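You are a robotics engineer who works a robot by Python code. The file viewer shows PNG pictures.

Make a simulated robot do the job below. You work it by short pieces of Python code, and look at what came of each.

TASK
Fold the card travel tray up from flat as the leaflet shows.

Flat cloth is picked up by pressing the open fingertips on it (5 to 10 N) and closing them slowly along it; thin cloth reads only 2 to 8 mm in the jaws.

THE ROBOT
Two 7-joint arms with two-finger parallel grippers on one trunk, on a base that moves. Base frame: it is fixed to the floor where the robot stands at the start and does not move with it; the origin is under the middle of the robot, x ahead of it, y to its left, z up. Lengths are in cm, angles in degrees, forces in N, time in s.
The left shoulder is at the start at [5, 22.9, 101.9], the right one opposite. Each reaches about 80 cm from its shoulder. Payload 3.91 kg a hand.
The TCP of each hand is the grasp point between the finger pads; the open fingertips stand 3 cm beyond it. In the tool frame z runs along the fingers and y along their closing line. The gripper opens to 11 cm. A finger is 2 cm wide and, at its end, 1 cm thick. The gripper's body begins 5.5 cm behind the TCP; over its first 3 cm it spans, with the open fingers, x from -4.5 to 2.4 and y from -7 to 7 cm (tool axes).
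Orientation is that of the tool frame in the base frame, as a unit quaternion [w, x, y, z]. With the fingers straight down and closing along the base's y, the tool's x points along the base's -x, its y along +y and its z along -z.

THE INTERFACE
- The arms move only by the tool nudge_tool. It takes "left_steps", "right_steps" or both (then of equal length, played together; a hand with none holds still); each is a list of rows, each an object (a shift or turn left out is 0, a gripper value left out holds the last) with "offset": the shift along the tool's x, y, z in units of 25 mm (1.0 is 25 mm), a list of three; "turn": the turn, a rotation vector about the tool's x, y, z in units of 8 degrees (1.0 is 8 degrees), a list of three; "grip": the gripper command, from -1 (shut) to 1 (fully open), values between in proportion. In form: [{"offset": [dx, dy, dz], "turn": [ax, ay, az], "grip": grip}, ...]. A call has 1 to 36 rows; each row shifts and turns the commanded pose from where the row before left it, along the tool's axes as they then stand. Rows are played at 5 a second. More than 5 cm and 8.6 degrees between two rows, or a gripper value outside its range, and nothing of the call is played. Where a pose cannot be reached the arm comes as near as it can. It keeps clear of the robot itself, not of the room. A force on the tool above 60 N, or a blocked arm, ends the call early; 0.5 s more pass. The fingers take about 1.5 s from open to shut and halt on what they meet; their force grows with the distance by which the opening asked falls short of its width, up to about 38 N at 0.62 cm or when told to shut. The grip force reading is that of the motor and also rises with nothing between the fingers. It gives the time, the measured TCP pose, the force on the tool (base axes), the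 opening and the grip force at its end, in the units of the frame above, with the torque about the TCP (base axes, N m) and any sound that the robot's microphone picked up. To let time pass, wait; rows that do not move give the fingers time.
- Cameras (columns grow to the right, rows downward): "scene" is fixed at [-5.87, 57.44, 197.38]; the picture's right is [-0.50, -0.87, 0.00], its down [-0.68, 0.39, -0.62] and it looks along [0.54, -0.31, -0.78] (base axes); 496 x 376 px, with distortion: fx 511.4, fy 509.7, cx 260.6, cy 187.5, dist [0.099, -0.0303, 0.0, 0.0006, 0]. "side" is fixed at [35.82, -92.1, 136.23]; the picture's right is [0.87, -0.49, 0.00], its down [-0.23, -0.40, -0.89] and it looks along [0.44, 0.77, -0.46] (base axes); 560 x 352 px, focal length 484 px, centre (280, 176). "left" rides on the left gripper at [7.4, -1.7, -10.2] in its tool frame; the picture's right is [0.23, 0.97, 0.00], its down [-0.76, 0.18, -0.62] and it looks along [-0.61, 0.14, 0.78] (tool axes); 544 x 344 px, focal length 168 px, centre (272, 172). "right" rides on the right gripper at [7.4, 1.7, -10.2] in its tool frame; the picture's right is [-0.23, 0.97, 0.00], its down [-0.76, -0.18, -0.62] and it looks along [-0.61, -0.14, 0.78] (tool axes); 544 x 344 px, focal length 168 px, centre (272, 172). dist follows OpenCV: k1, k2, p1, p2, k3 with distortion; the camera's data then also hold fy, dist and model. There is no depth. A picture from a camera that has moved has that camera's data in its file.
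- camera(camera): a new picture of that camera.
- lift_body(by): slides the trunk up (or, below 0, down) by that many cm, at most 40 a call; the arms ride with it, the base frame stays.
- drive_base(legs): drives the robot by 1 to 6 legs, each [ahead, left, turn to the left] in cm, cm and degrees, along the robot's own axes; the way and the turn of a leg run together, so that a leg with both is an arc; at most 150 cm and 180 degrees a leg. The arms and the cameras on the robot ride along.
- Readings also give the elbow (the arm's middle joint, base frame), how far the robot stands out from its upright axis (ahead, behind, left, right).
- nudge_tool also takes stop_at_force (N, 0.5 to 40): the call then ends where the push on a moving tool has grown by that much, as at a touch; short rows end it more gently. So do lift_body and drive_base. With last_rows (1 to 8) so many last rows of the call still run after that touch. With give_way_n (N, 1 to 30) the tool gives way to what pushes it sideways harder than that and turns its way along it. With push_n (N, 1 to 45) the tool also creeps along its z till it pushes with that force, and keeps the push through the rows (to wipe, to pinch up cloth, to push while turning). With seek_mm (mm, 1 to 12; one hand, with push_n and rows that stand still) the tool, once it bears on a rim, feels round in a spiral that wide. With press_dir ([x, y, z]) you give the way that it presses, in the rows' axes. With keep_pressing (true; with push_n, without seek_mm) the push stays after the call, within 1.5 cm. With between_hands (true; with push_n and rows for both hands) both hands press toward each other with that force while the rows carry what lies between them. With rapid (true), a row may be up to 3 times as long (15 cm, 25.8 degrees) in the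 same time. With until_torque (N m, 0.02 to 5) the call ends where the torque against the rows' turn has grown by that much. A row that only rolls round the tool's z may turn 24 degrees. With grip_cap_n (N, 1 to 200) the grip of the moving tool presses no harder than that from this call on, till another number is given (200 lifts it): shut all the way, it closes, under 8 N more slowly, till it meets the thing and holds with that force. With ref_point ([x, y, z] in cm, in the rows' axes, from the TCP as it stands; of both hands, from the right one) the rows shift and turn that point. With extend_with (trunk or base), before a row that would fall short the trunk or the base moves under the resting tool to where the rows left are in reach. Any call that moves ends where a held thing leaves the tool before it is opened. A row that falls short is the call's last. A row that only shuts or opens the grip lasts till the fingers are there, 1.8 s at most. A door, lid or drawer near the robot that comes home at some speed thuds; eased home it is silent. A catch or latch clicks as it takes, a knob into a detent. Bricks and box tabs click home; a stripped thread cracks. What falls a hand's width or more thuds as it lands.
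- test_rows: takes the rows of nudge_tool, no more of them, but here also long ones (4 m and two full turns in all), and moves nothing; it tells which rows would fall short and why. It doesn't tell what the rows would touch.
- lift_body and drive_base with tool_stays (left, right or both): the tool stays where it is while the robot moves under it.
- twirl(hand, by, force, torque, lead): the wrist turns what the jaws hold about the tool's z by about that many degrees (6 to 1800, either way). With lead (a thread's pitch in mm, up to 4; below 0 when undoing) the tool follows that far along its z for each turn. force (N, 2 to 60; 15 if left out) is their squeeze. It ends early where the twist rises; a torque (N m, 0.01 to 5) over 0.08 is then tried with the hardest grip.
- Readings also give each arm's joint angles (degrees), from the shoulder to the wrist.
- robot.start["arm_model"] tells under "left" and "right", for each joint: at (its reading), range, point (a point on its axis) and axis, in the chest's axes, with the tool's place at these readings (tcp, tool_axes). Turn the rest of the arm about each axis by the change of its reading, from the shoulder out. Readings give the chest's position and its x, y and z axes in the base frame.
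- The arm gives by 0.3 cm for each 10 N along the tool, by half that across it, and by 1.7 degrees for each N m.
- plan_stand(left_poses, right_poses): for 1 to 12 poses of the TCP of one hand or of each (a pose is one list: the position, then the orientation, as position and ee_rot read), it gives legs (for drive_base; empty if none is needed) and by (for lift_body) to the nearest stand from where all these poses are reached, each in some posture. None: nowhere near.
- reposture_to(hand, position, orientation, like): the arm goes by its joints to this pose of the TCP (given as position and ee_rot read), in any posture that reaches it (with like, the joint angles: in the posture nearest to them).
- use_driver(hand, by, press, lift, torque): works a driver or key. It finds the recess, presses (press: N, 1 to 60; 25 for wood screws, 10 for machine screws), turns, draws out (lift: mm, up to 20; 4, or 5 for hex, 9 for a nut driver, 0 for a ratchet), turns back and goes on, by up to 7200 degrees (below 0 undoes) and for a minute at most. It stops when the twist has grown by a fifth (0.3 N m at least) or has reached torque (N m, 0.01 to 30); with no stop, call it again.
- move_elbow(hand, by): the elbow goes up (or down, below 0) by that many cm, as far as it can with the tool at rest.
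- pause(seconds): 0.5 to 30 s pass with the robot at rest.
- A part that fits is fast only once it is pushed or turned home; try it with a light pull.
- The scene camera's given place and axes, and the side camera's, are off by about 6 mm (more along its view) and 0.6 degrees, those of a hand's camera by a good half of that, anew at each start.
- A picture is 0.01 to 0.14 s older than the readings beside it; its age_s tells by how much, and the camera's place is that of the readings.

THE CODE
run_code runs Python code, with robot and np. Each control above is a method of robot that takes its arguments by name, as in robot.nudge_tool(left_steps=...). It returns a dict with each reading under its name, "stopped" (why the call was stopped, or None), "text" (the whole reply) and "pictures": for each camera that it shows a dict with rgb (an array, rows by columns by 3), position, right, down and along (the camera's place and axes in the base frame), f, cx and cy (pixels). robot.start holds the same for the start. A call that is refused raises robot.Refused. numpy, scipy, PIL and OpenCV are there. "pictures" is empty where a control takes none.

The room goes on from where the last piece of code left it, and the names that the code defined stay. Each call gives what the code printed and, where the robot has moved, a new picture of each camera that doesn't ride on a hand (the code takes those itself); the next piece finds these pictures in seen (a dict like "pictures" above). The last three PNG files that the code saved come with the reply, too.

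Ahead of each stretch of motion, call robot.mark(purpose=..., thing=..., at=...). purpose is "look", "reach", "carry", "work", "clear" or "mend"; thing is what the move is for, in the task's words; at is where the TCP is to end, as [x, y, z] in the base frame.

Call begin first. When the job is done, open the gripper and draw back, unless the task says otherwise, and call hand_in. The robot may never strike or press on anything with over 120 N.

Request:
begin()

```text
The code runs in /workdir/runs/start0.
clock: 0.0
left_position: [32.68, 38.2, 101.97]
left_ee_rot: [0.0, 0.0, 1.0, 0.0]
left_ft_force: [-1.0, -0.2, 0.1]
left_ft_torque: [-0.02, 0.01, 0.05]
left_opening: 11.02
left_grasp_force: 0.1
left_joint angles: [4.5, 115.6, 16.2, 113.3, 122.0, -97.4, 28.1]
left_elbow: [5.85, 50.68, 116.05]
right_position: [35.31, -1.11, 109.73]
right_ee_rot: [0.0, 0.001, 1.0, 0.0]
right_ft_force: [-0.6, 1.1, -0.6]
right_ft_torque: [-0.01, -0.02, 0.01]
right_opening: 11.02
right_grasp_force: 0.1
right_joint angles: [114.0, 12.7, -67.8, 90.4, -63.8, 115.2, -91.6]
right_elbow: [32.68, -27.88, 115.03]
trunk travel left (down, up): [-23.9, 26.4]
robot x, y, heading: [-0.18, -0.39, -0.1]
stands out: [40.3, 29.5, 57.8, 34.4]
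chest position: [0.16, -0.07, 101.89]
chest axes: [[1.0, 0.0, 0.0], [0.0, 1.0, 0.0], [0.0, 0.0, 1.0]]
at 0 s; pictures: scene, side
```

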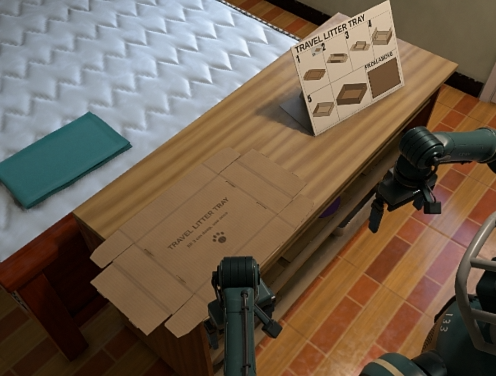

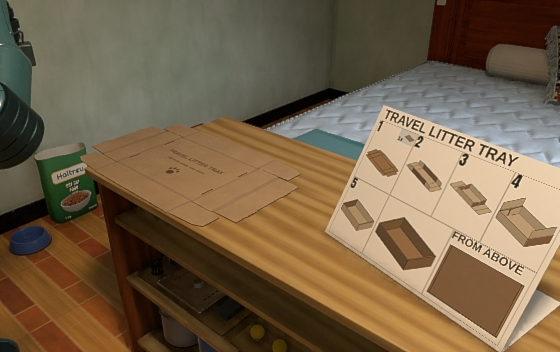

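```python
from PIL import Image
import cv2, json
print(robot.start.keys())
print(robot.start['arm_model'])
P={}
for c in ['scene','side','left','right']:
    r=robot.camera(camera=c)
    P[c]=r['pictures'][c]
    print(c,{k:v for k,v in P[c].items() if k!='rgb'})
def crop(p,box,s,name):
    im=Image.fromarray(p['rgb'] if isinstance(p,dict) else p)
    if box: im=im.crop(box)
    im=im.resize((int(im.width*s),int(im.height*s)),Image.LANCZOS); im.save(name)
crop(P['side'],(320,95,560,352),5,'a.png')
crop(P['scene'],(80,130,330,350),5,'b.png')
crop(np.vstack([P['left']['rgb'],P['right']['rgb']]),None,2,'c.png')
```

```text
dict_keys(['stopped', 'text', 'clock', 'left_position', 'left_ee_rot', 'left_ft_force', 'left_ft_torque', 'left_opening', 'left_grasp_force', 'left_joint angles', 'left_elbow', 'right_position', 'right_ee_rot', 'right_ft_force', 'right_ft_torque', 'right_opening', 'right_grasp_force', 'right_joint angles', 'right_elbow', 'trunk travel left (down, up)', 'robot x, y, heading', 'stands out', 'chest position', 'chest axes', 'pictures', 'arm_model'])
{'left': {'at': [4.51, 115.62, 16.19, 113.28, 121.96, -97.42, 28.1], 'range': [[-66.0, 170.0], [-23.0, 147.0], [-147.0, 147.0], [2.0, 144.0], [-164.0, 164.0], [-115.0, 115.0], [-172.0, 172.0]], 'point': [[5.0, 16.46, 0.0], [5.0, 22.9, 0.0], [4.68, 31.29, 4.01], [5.82, 50.61, 14.01], [14.9, 47.69, 16.3], [32.74, 38.16, 18.94], [32.74, 38.16, 13.44]], 'axis': [[0.0, -1.0, 0.0], [0.9969, 0.0, 0.0786], [0.034, -0.9017, -0.4311], [0.346, 0.4153, -0.8413], [-0.8747, 0.4671, -0.1291], [-0.4711, -0.8821, 0.0], [0.0, 0.0, 1.0]], 'slides': [False, False, False, False, False, False, False], 'tcp': [32.74, 38.16, -0.06], 'tool_axes': [[-1.0, 0.0, 0.0], [0.0, 1.0, 0.0], [0.0, 0.0, -1.0]]}, 'right': {'at': [114.03, 12.66, -67.75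, 90.37, -63.76, 115.16, -91.55], 'range': [[-66.0, 170.0], [-23.0, 147.0], [-147.0, 147.0], [2.0, 144.0], [-164.0, 164.0], [-115.0, 115.0], [-172.0, 172.0]], 'point': [[5.0, -16.46, 0.0], [5.0, -22.9, 0.0], [13.29, -24.94, 3.7], [32.69, -27.89, 13.17], [34.71, -19.63, 18.06], [35.23, -1.18, 26.75], [35.23, -1.17, 21.25]], 'axis': [[0.0, -1.0, 0.0], [0.4072, 0.0, -0.9133], [0.8911, -0.2191, 0.3973], [-0.4527, -0.3694, 0.8116], [0.0252, 0.9045, 0.4258], [-0.9996, 0.0279, -0.0001], [0.0001, 0.0007, -1.0]], 'slides': [False, False, False, False, False, False, False], 'tcp': [35.23, -1.17, 7.75], 'tool_axes': [[-1.0, 0.0009, -0.0001], [0.0009, 1.0, 0.0007], [0.0001, 0.0007, -1.0]]}}
scene {'position': array([ -5.87,  57.44, 197.38]), 'right': array([-0.501 , -0.8654,  0.    ]), 'down': array([-0.6757,  0.3912, -0.6248]), 'along': array([ 0.5407, -0.3131, -0.7808]), 'f': 511.4, 'cx': 260.6, 'cy': 187.5, 'fy': 509.7, 'dist': array([ 0.099 , -0.0303,  0.    ,  0.0006,  0.    ]), 'model': 'radial', 'age_s': 0.077}
side {'position': array([ 35.82, -92.1 , 136.23]), 'right': array([ 0.8691, -0.4946,  0.    ]), 'down': array([-0.2281, -0.4009, -0.8873]), 'along': array([ 0.4388,  0.7712, -0.4612]), 'f': 483.6, 'cx': 280.0, 'cy': 176.0, 'age_s': 0.059}
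left {'position': array([ 25.44,  36.39, 112.03]), 'right': array([-2.256e-01,  9.743e-01,  3.000e-04]), 'down': array([0.762 , 0.1763, 0.6232]), 'along': array([ 0.6071,  0.1408, -0.7821]), 'f': 167.5, 'cx': 272.0, 'cy': 172.0, 'age_s': 0.02}
right {'position': array([ 27.92,   0.52, 119.89]), 'right': array([2.292e-01, 9.733e-01, 6.000e-04]), 'down': array([ 0.7623, -0.1799,  0.6218]), 'along': array([ 0.6054, -0.1421, -0.7832]), 'f': 167.5, 'cx': 272.0, 'cy': 172.0, 'age_s': 0.022}
at 0 s; pictures: a.png, b.png, c.png
```

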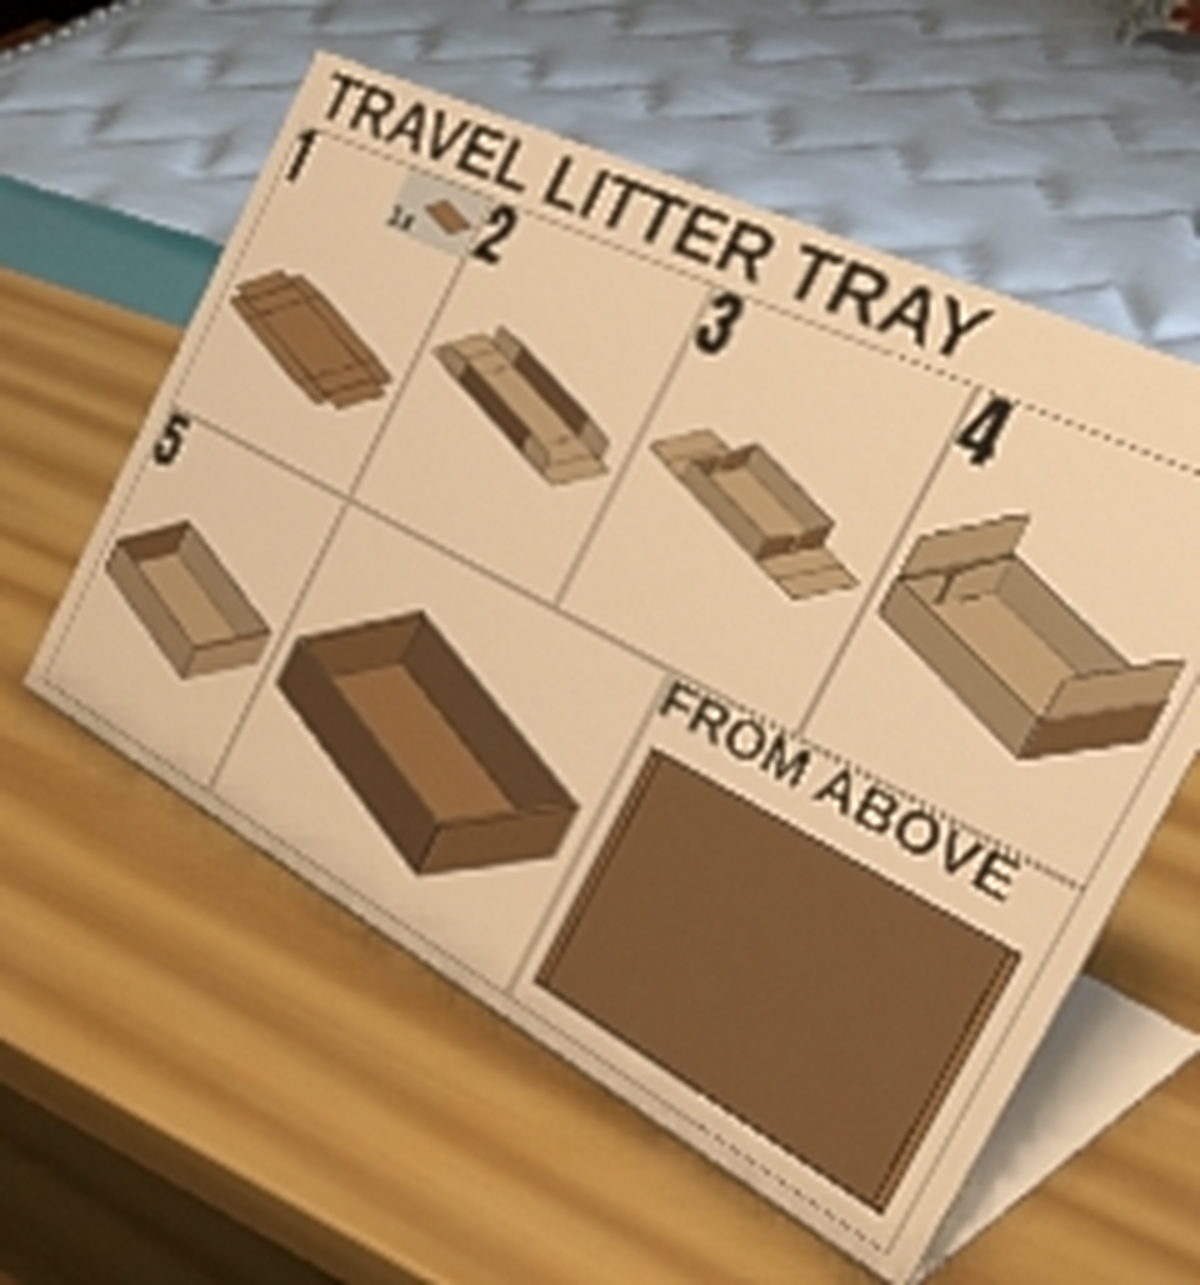

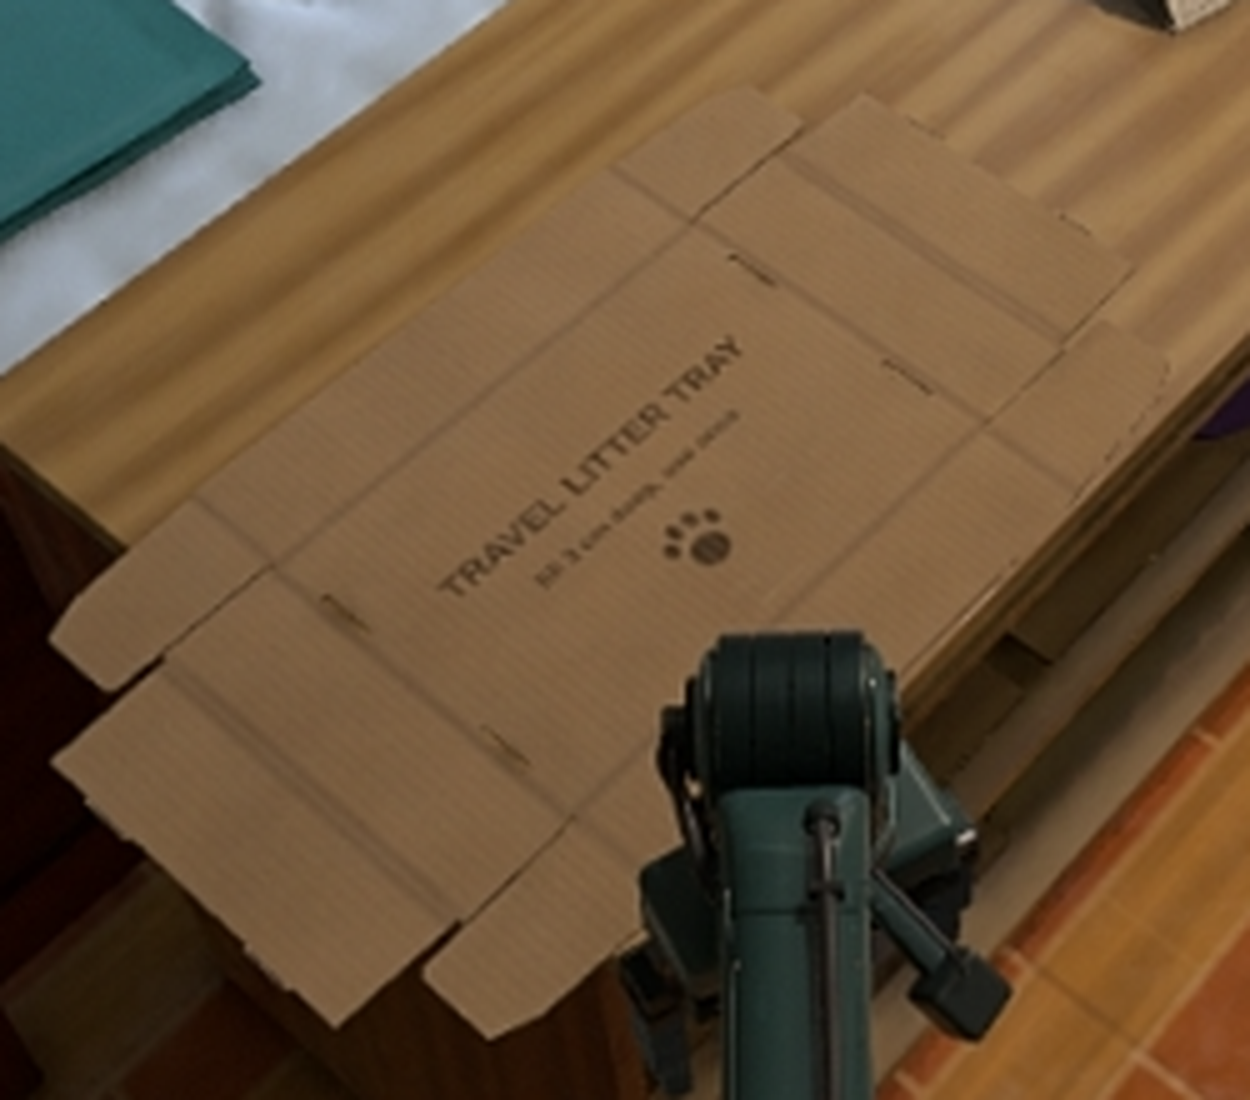

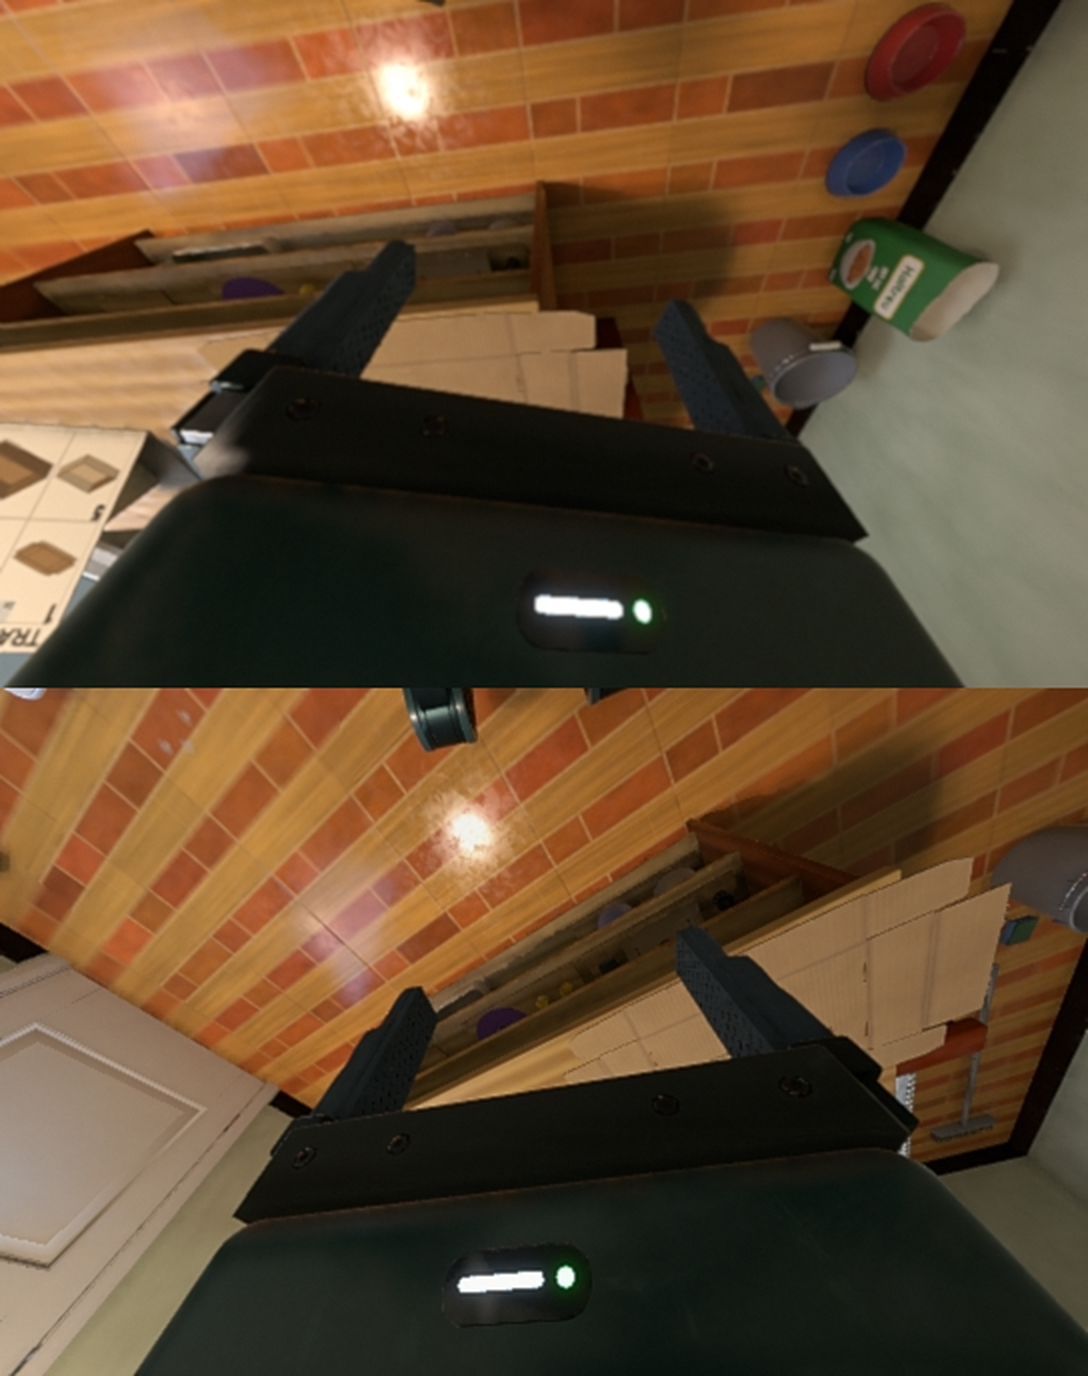

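```python
def avgpic(c,n=8):
    ps=[robot.camera(camera=c)['pictures'][c] for i in range(n)]
    p=dict(ps[-1]); p['rgb']=np.mean([q['rgb'].astype(float) for q in ps],0).round().astype(np.uint8)
    return p
for c in P: P[c]=avgpic(c)
P0=dict(P)
crop(P['side'],(70,105,320,245),6,'a.png')
crop(P['scene'],(280,0,420,145),8,'b.png')
crop(P['right'],(270,70,530,230),6,'c.png')
print(robot.camera(camera='side')['text'])
```

```text
taken
at 0 s; pictures: a.png, b.png, c.png
```

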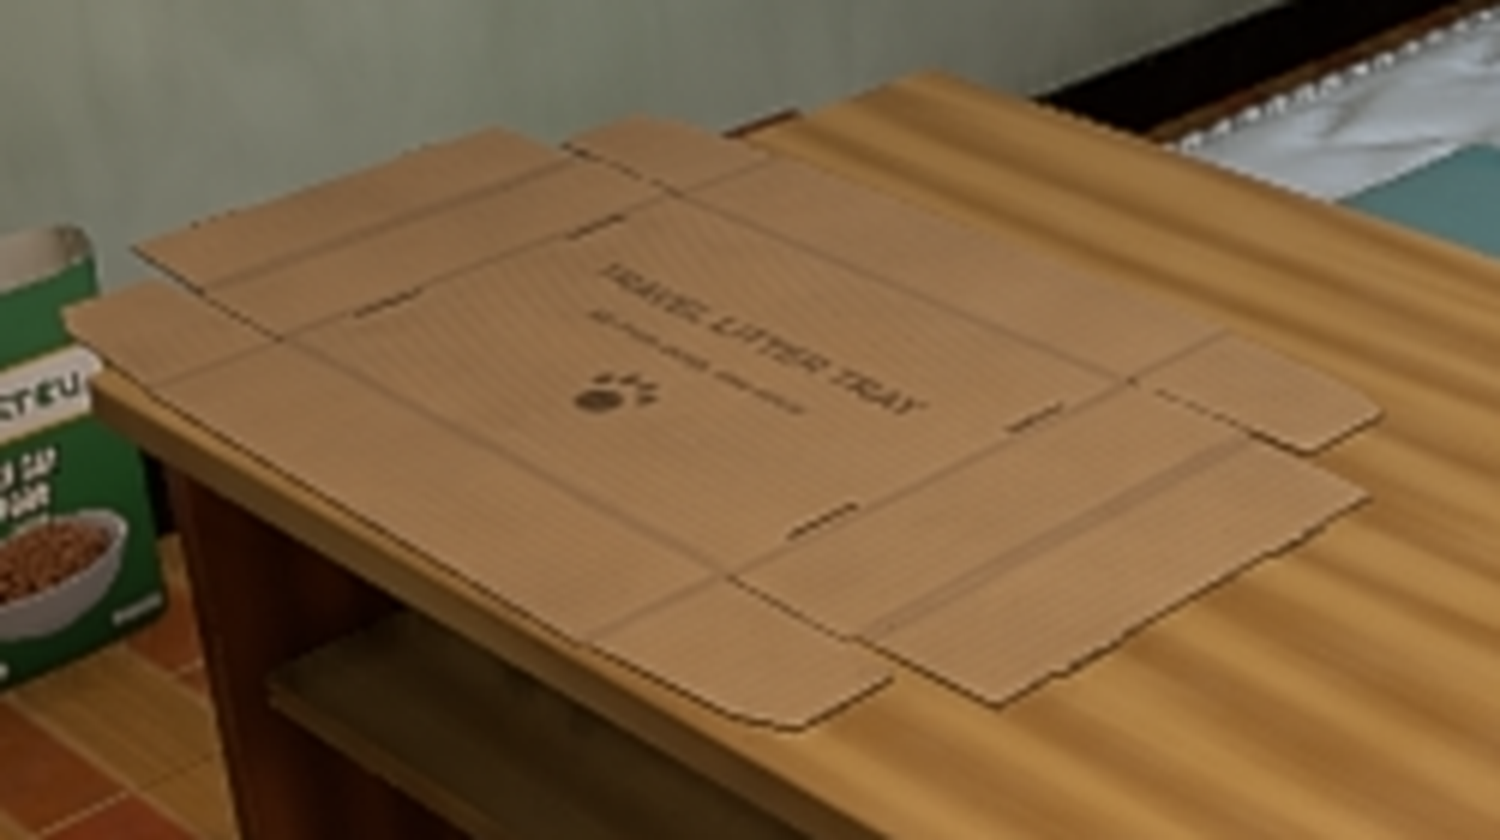

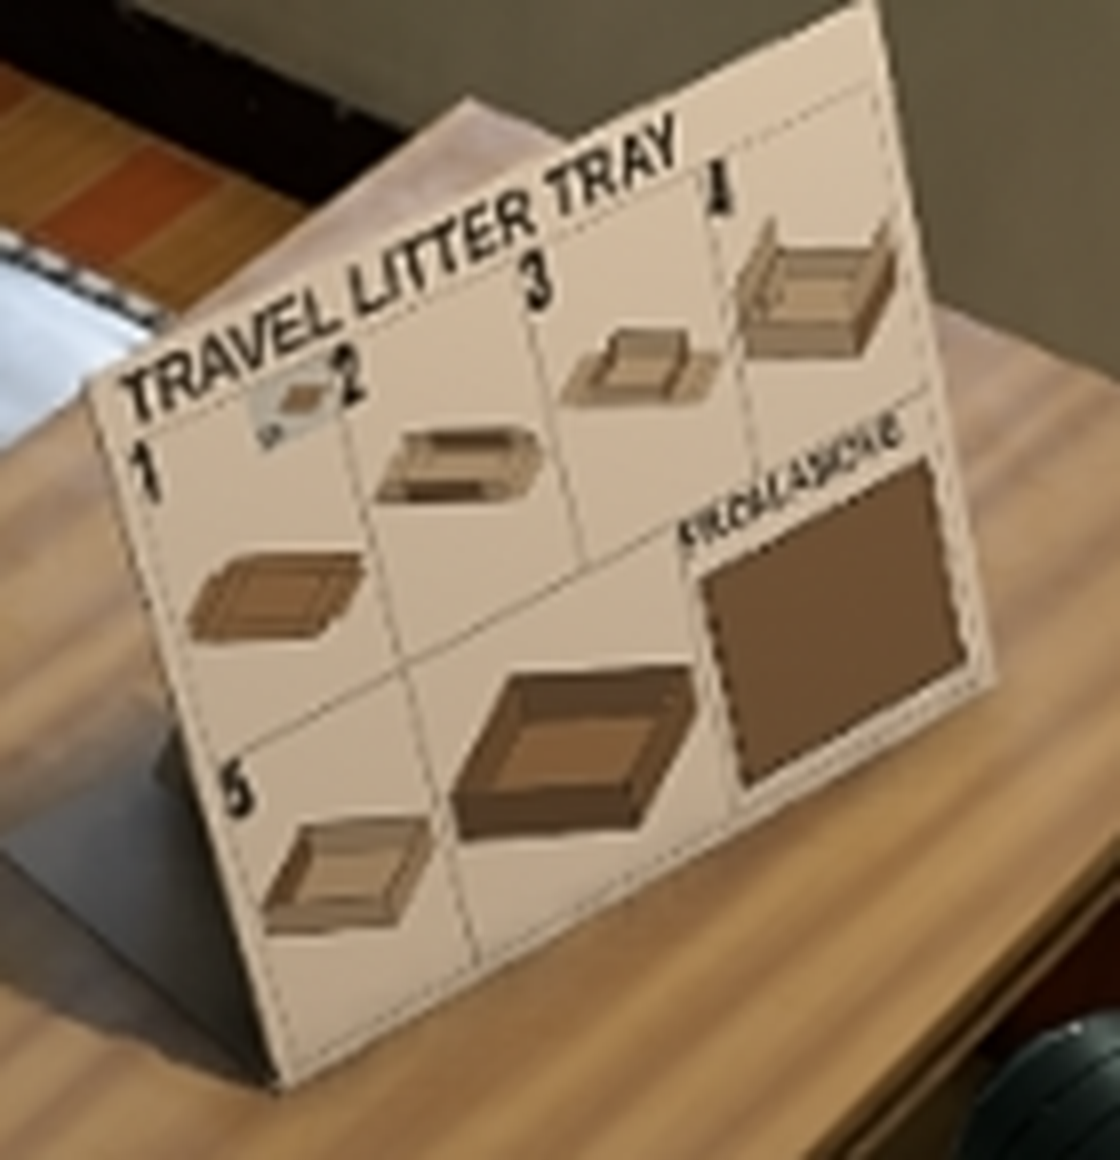

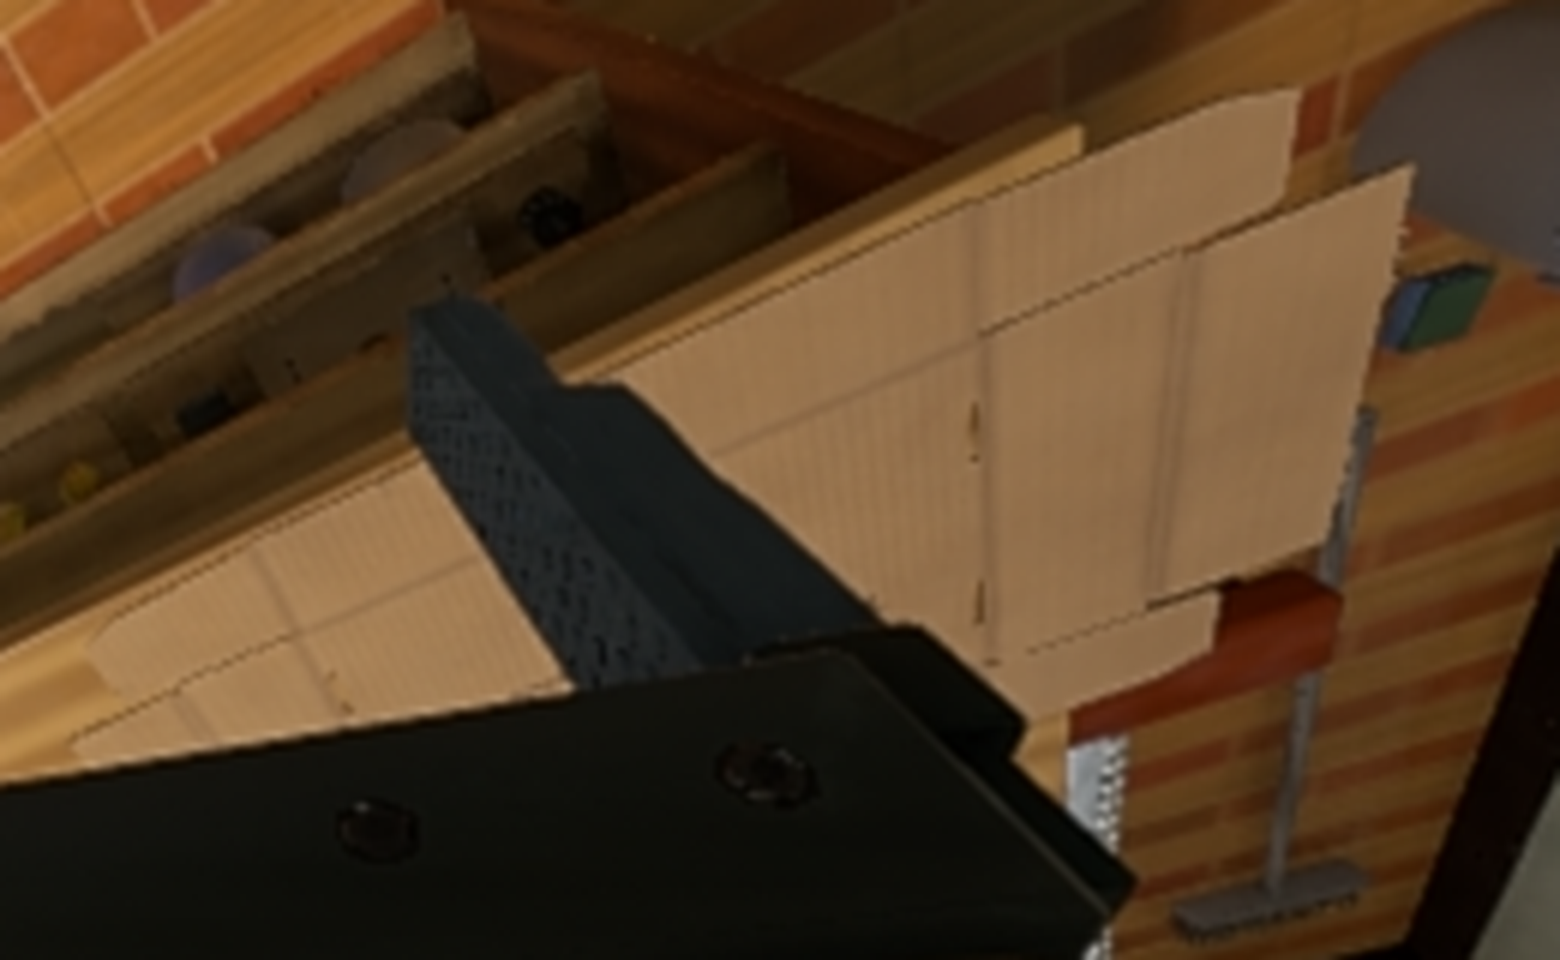

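```python
from scipy.spatial.transform import Rotation as Rot, Slerp
from scipy.optimize import least_squares
np.set_printoptions(precision=2,suppress=True,linewidth=160)
def ray(p,u,v):
    fy=p.get('fy',p['f'])
    if 'dist' in p:
        K=np.array([[p['f'],0,p['cx']],[0,fy,p['cy']],[0,0,1.]])
        x,y=cv2.undistortPoints(np.array([[[u,v]]],float),K,np.array(p['dist']))[0,0]
    else: x,y=(u-p['cx'])/p['f'],(v-p['cy'])/fy
    d=p['along']+x*p['right']+y*p['down']
    return np.array(p['position']),d/np.linalg.norm(d)
def proj(p,X):
    X=np.asarray(X,float)-p['position']
    z=X@p['along']; x=X@p['right']/z; y=X@p['down']/z
    if 'dist' in p:
        k1,k2,p1,p2,k3=p['dist']; r2=x*x+y*y; k=1+k1*r2+k2*r2*r2+k3*r2**3
        x,y=x*k+2*p1*x*y+p2*(r2+2*x*x), y*k+p1*(r2+2*y*y)+2*p2*x*y
    return np.stack([p['cx']+p['f']*x,p['cy']+p.get('fy',p['f'])*y],-1)
def tri(rs):
    A=np.zeros((3,3));b=np.zeros(3)
    for o,d in rs:
        M=np.eye(3)-np.outer(d,d);A+=M;b+=M@o
    X=np.linalg.solve(A,b)
    return X,[round(float(np.linalg.norm(np.cross(X-o,d))),2) for o,d in rs]
def onz(p,u,v,z):
    o,d=ray(p,u,v); return o+d*(z-o[2])/d[2]
sc=lambda u,v:(80+u/5,130+v/5); sd=lambda u,v:(70+u/6,105+v/6); rt=lambda u,v:(270+u/6,70+v/6)
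obs={'FL':dict(scene=sc(272,567),side=sd(680,192),right=rt(992,662)),
'NL':dict(scene=sc(575,815),side=sd(284,339),right=rt(982,335)),
'NR':dict(scene=sc(987,422),side=sd(727,574),right=rt(297,632)),
'FR':dict(scene=sc(695,220),side=sd(1133,381)),
'LtF':dict(scene=sc(52,762),side=sd(495,126),right=rt(1327,540)),
'LtN':dict(scene=sc(337,1028),side=sd(133,247),right=rt(1413,163)),
'RtF':dict(scene=sc(865,94),side=sd(1370,494)),
'RtN':dict(scene=sc(1135,267),side=sd(997,706),right=rt(70,742)),
'benchFL':dict(scene=(71,213),side=sd(925,68)),
'benchNL':dict(side=sd(92,380),right=rt(1082,127)),
}
for k,o in obs.items():
    print(k,*tri([ray(P[c],*uv) for c,uv in o.items()]))
```

```text
FL [79.87 48.81 74.88] [0.54, 0.54, 0.39]
NL [57.09 40.85 74.97] [0.29, 0.44, 0.34]
NR [67.8   8.7  75.13] [0.51, 0.39, 0.61]
FR [90.6  16.81 75.  ] [0.4, 0.4]
LtF [74.1  63.2  74.95] [0.47, 0.44, 0.38]
LtN [52.78 55.91 74.91] [0.41, 0.51, 0.28]
RtF [94.73  2.2  74.85] [0.35, 0.35]
RtN [73.42 -5.63 75.08] [0.77, 0.27, 0.8]
benchFL [99.32 60.93 74.59] [0.52, 0.52]
benchNL [48.24 41.45 74.91] [0.29, 0.29]
at 0 s; pictures: none, as the robot has not moved
```

```python
from PIL import ImageDraw
th=np.radians(18.8); C0=np.array([73.84,28.8,75.0])
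RT=Rot.from_euler('z',th).as_matrix()
def W(p): return C0+np.asarray(p,float)@RT.T
def T(p): return (np.asarray(p,float)-C0)@RT
def plan(p,name,z=0,xr=(-26,32),yr=(-45,40),s=15,grid=True):
    xs=np.arange(xr[1],xr[0],-1/s); ys=np.arange(yr[1],yr[0],-1/s)
    X,Y=np.meshgrid(xs,ys,indexing='ij')
    uv=proj(p,W(np.stack([X,Y,0*X+z],-1))).astype(np.float32)-0.5
    im=Image.fromarray(cv2.remap(p['rgb'],uv[...,0],uv[...,1],cv2.INTER_CUBIC))
    d=ImageDraw.Draw(im)
    if grid:
        for x in range(int(np.ceil(xr[0]/5))*5,xr[1],5):
            d.text((2,(xr[1]-x)*s-5),str(x),fill='cyan')
            for y in range(int(np.ceil(yr[0]/5))*5,yr[1],5):
                a,b=(yr[1]-y)*s,(xr[1]-x)*s
                d.line((a-3,b,a+3,b),fill='cyan');d.line((a,b-3,a,b+3),fill='cyan'); d.text((a-5,2),str(y),fill='cyan')
    if name: im.save(name)
    return im
plan(P['scene'],'a.png');plan(P['side'],'b.png');plan(P['scene'],'c.png',xr=(-60,50),yr=(-130,50),s=7)
```

```text
at 0 s; pictures: a.png, b.png, c.png
```

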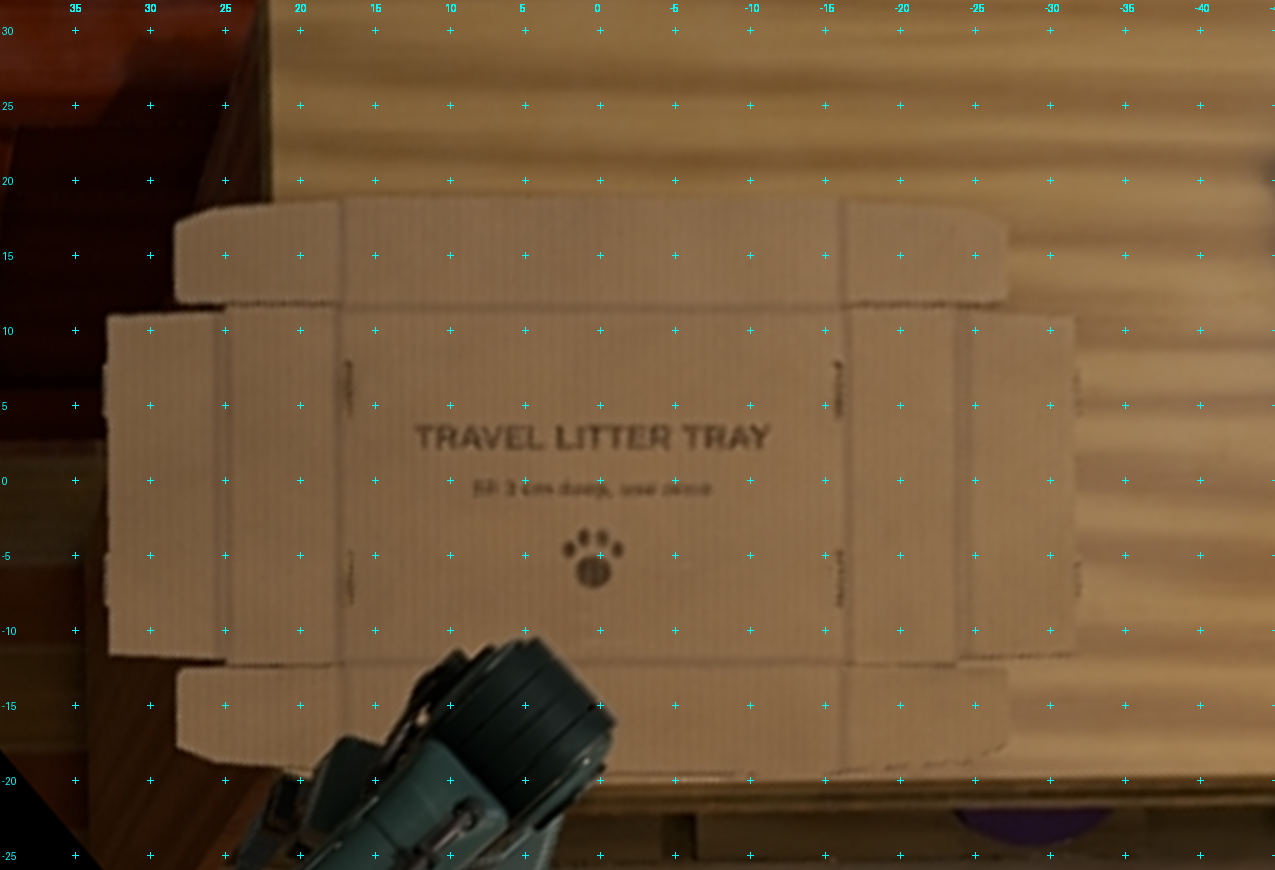

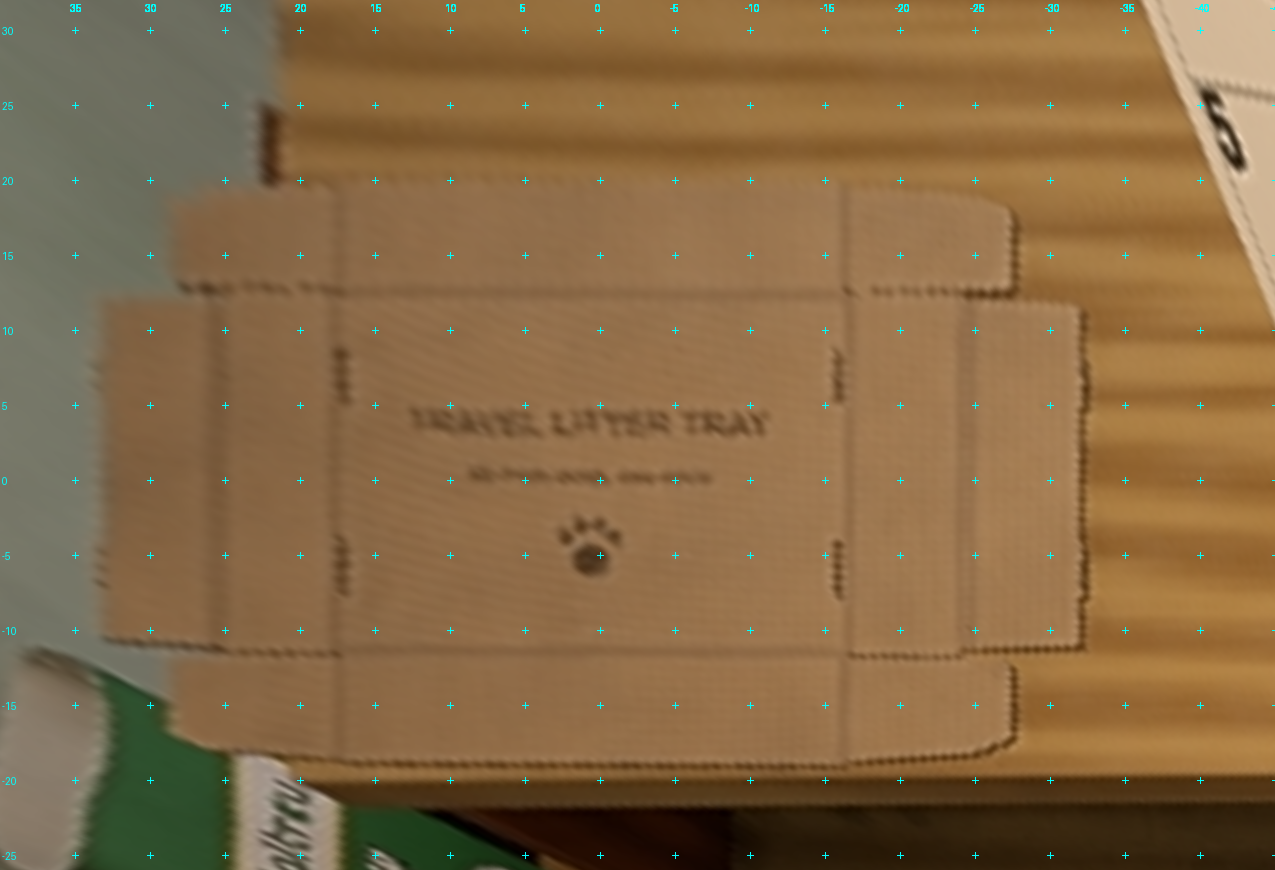

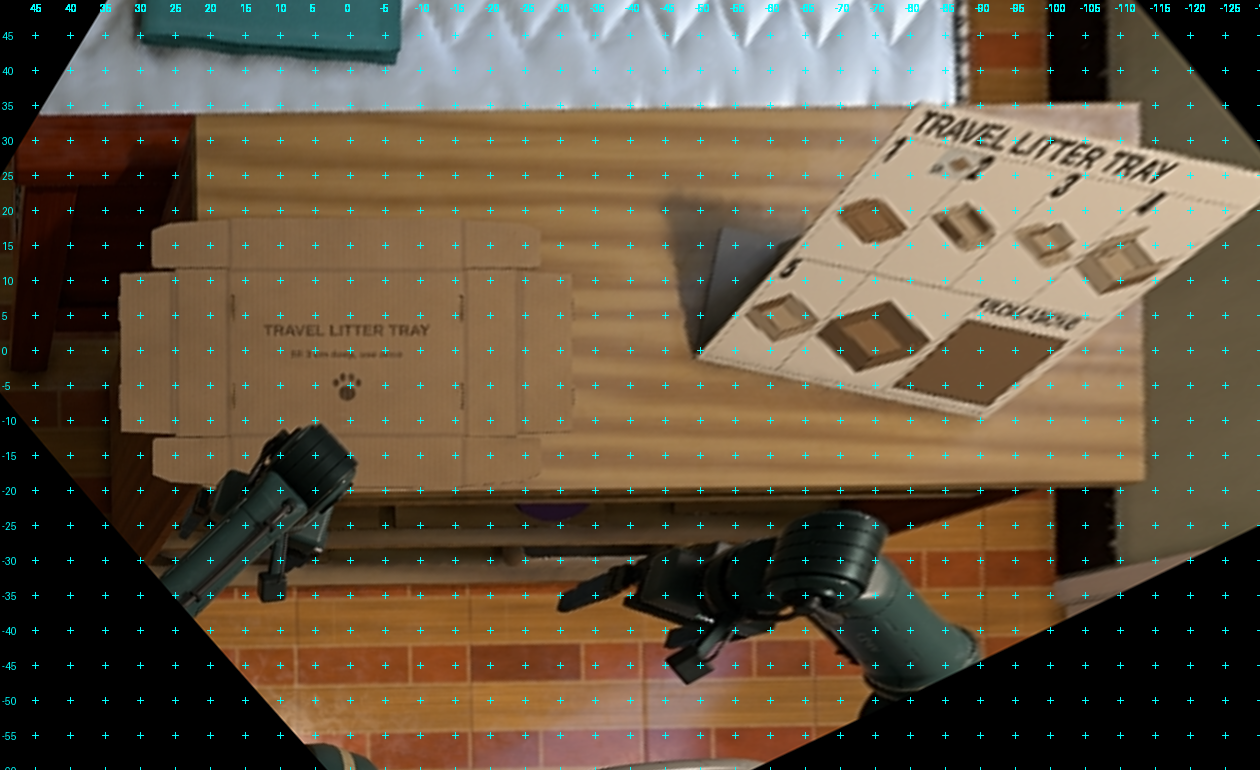

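```python
C0=W([0.0,0.5,0])
def planf(p,z,xr,yr,s):
    xs=np.arange(xr[1],xr[0],-1/s); ys=np.arange(yr[1],yr[0],-1/s)
    X,Y=np.meshgrid(xs,ys,indexing='ij')
    Pw=W(np.stack([X,Y,0*X+z],-1))
    uv=proj(p,Pw).astype(np.float32)-0.5
    uv[(Pw-p['position'])@p['along']<1]=-10
    im=Image.fromarray(cv2.remap(p['rgb'],uv[...,0],uv[...,1],cv2.INTER_CUBIC))
    d=ImageDraw.Draw(im)
    for x in range(xr[0],xr[1],20):
        d.text((2,(xr[1]-x)*s-5),str(x),fill='cyan')
        for y in range(yr[0],yr[1],20):
            a,b=(yr[1]-y)*s,(xr[1]-x)*s
            d.line((a-3,b,a+3,b),fill='cyan');d.line((a,b-3,a,b+3),fill='cyan'); d.text((a-5,2),str(y),fill='cyan')
    f=lambda x,y:((yr[1]-y)*s,(xr[1]-x)*s)
    d.rectangle((*f(34,21.3),*f(-19.8,-113)),outline='yellow')
    o=T([0,0,0]); d.ellipse((*f(o[0]+30,o[1]+30),*f(o[0]-30,o[1]-30)),outline='lime')
    return im
print(T([0,0,0]))
for c,n in [('left','a.png'),('right','b.png'),('scene','c.png')]:
    planf(P[c],-75,(-140,100),(-80,180),4.5).save(n)
```

```text
[-79.18  -3.97 -75.  ]
at 0 s; pictures: a.png, b.png, c.png
```

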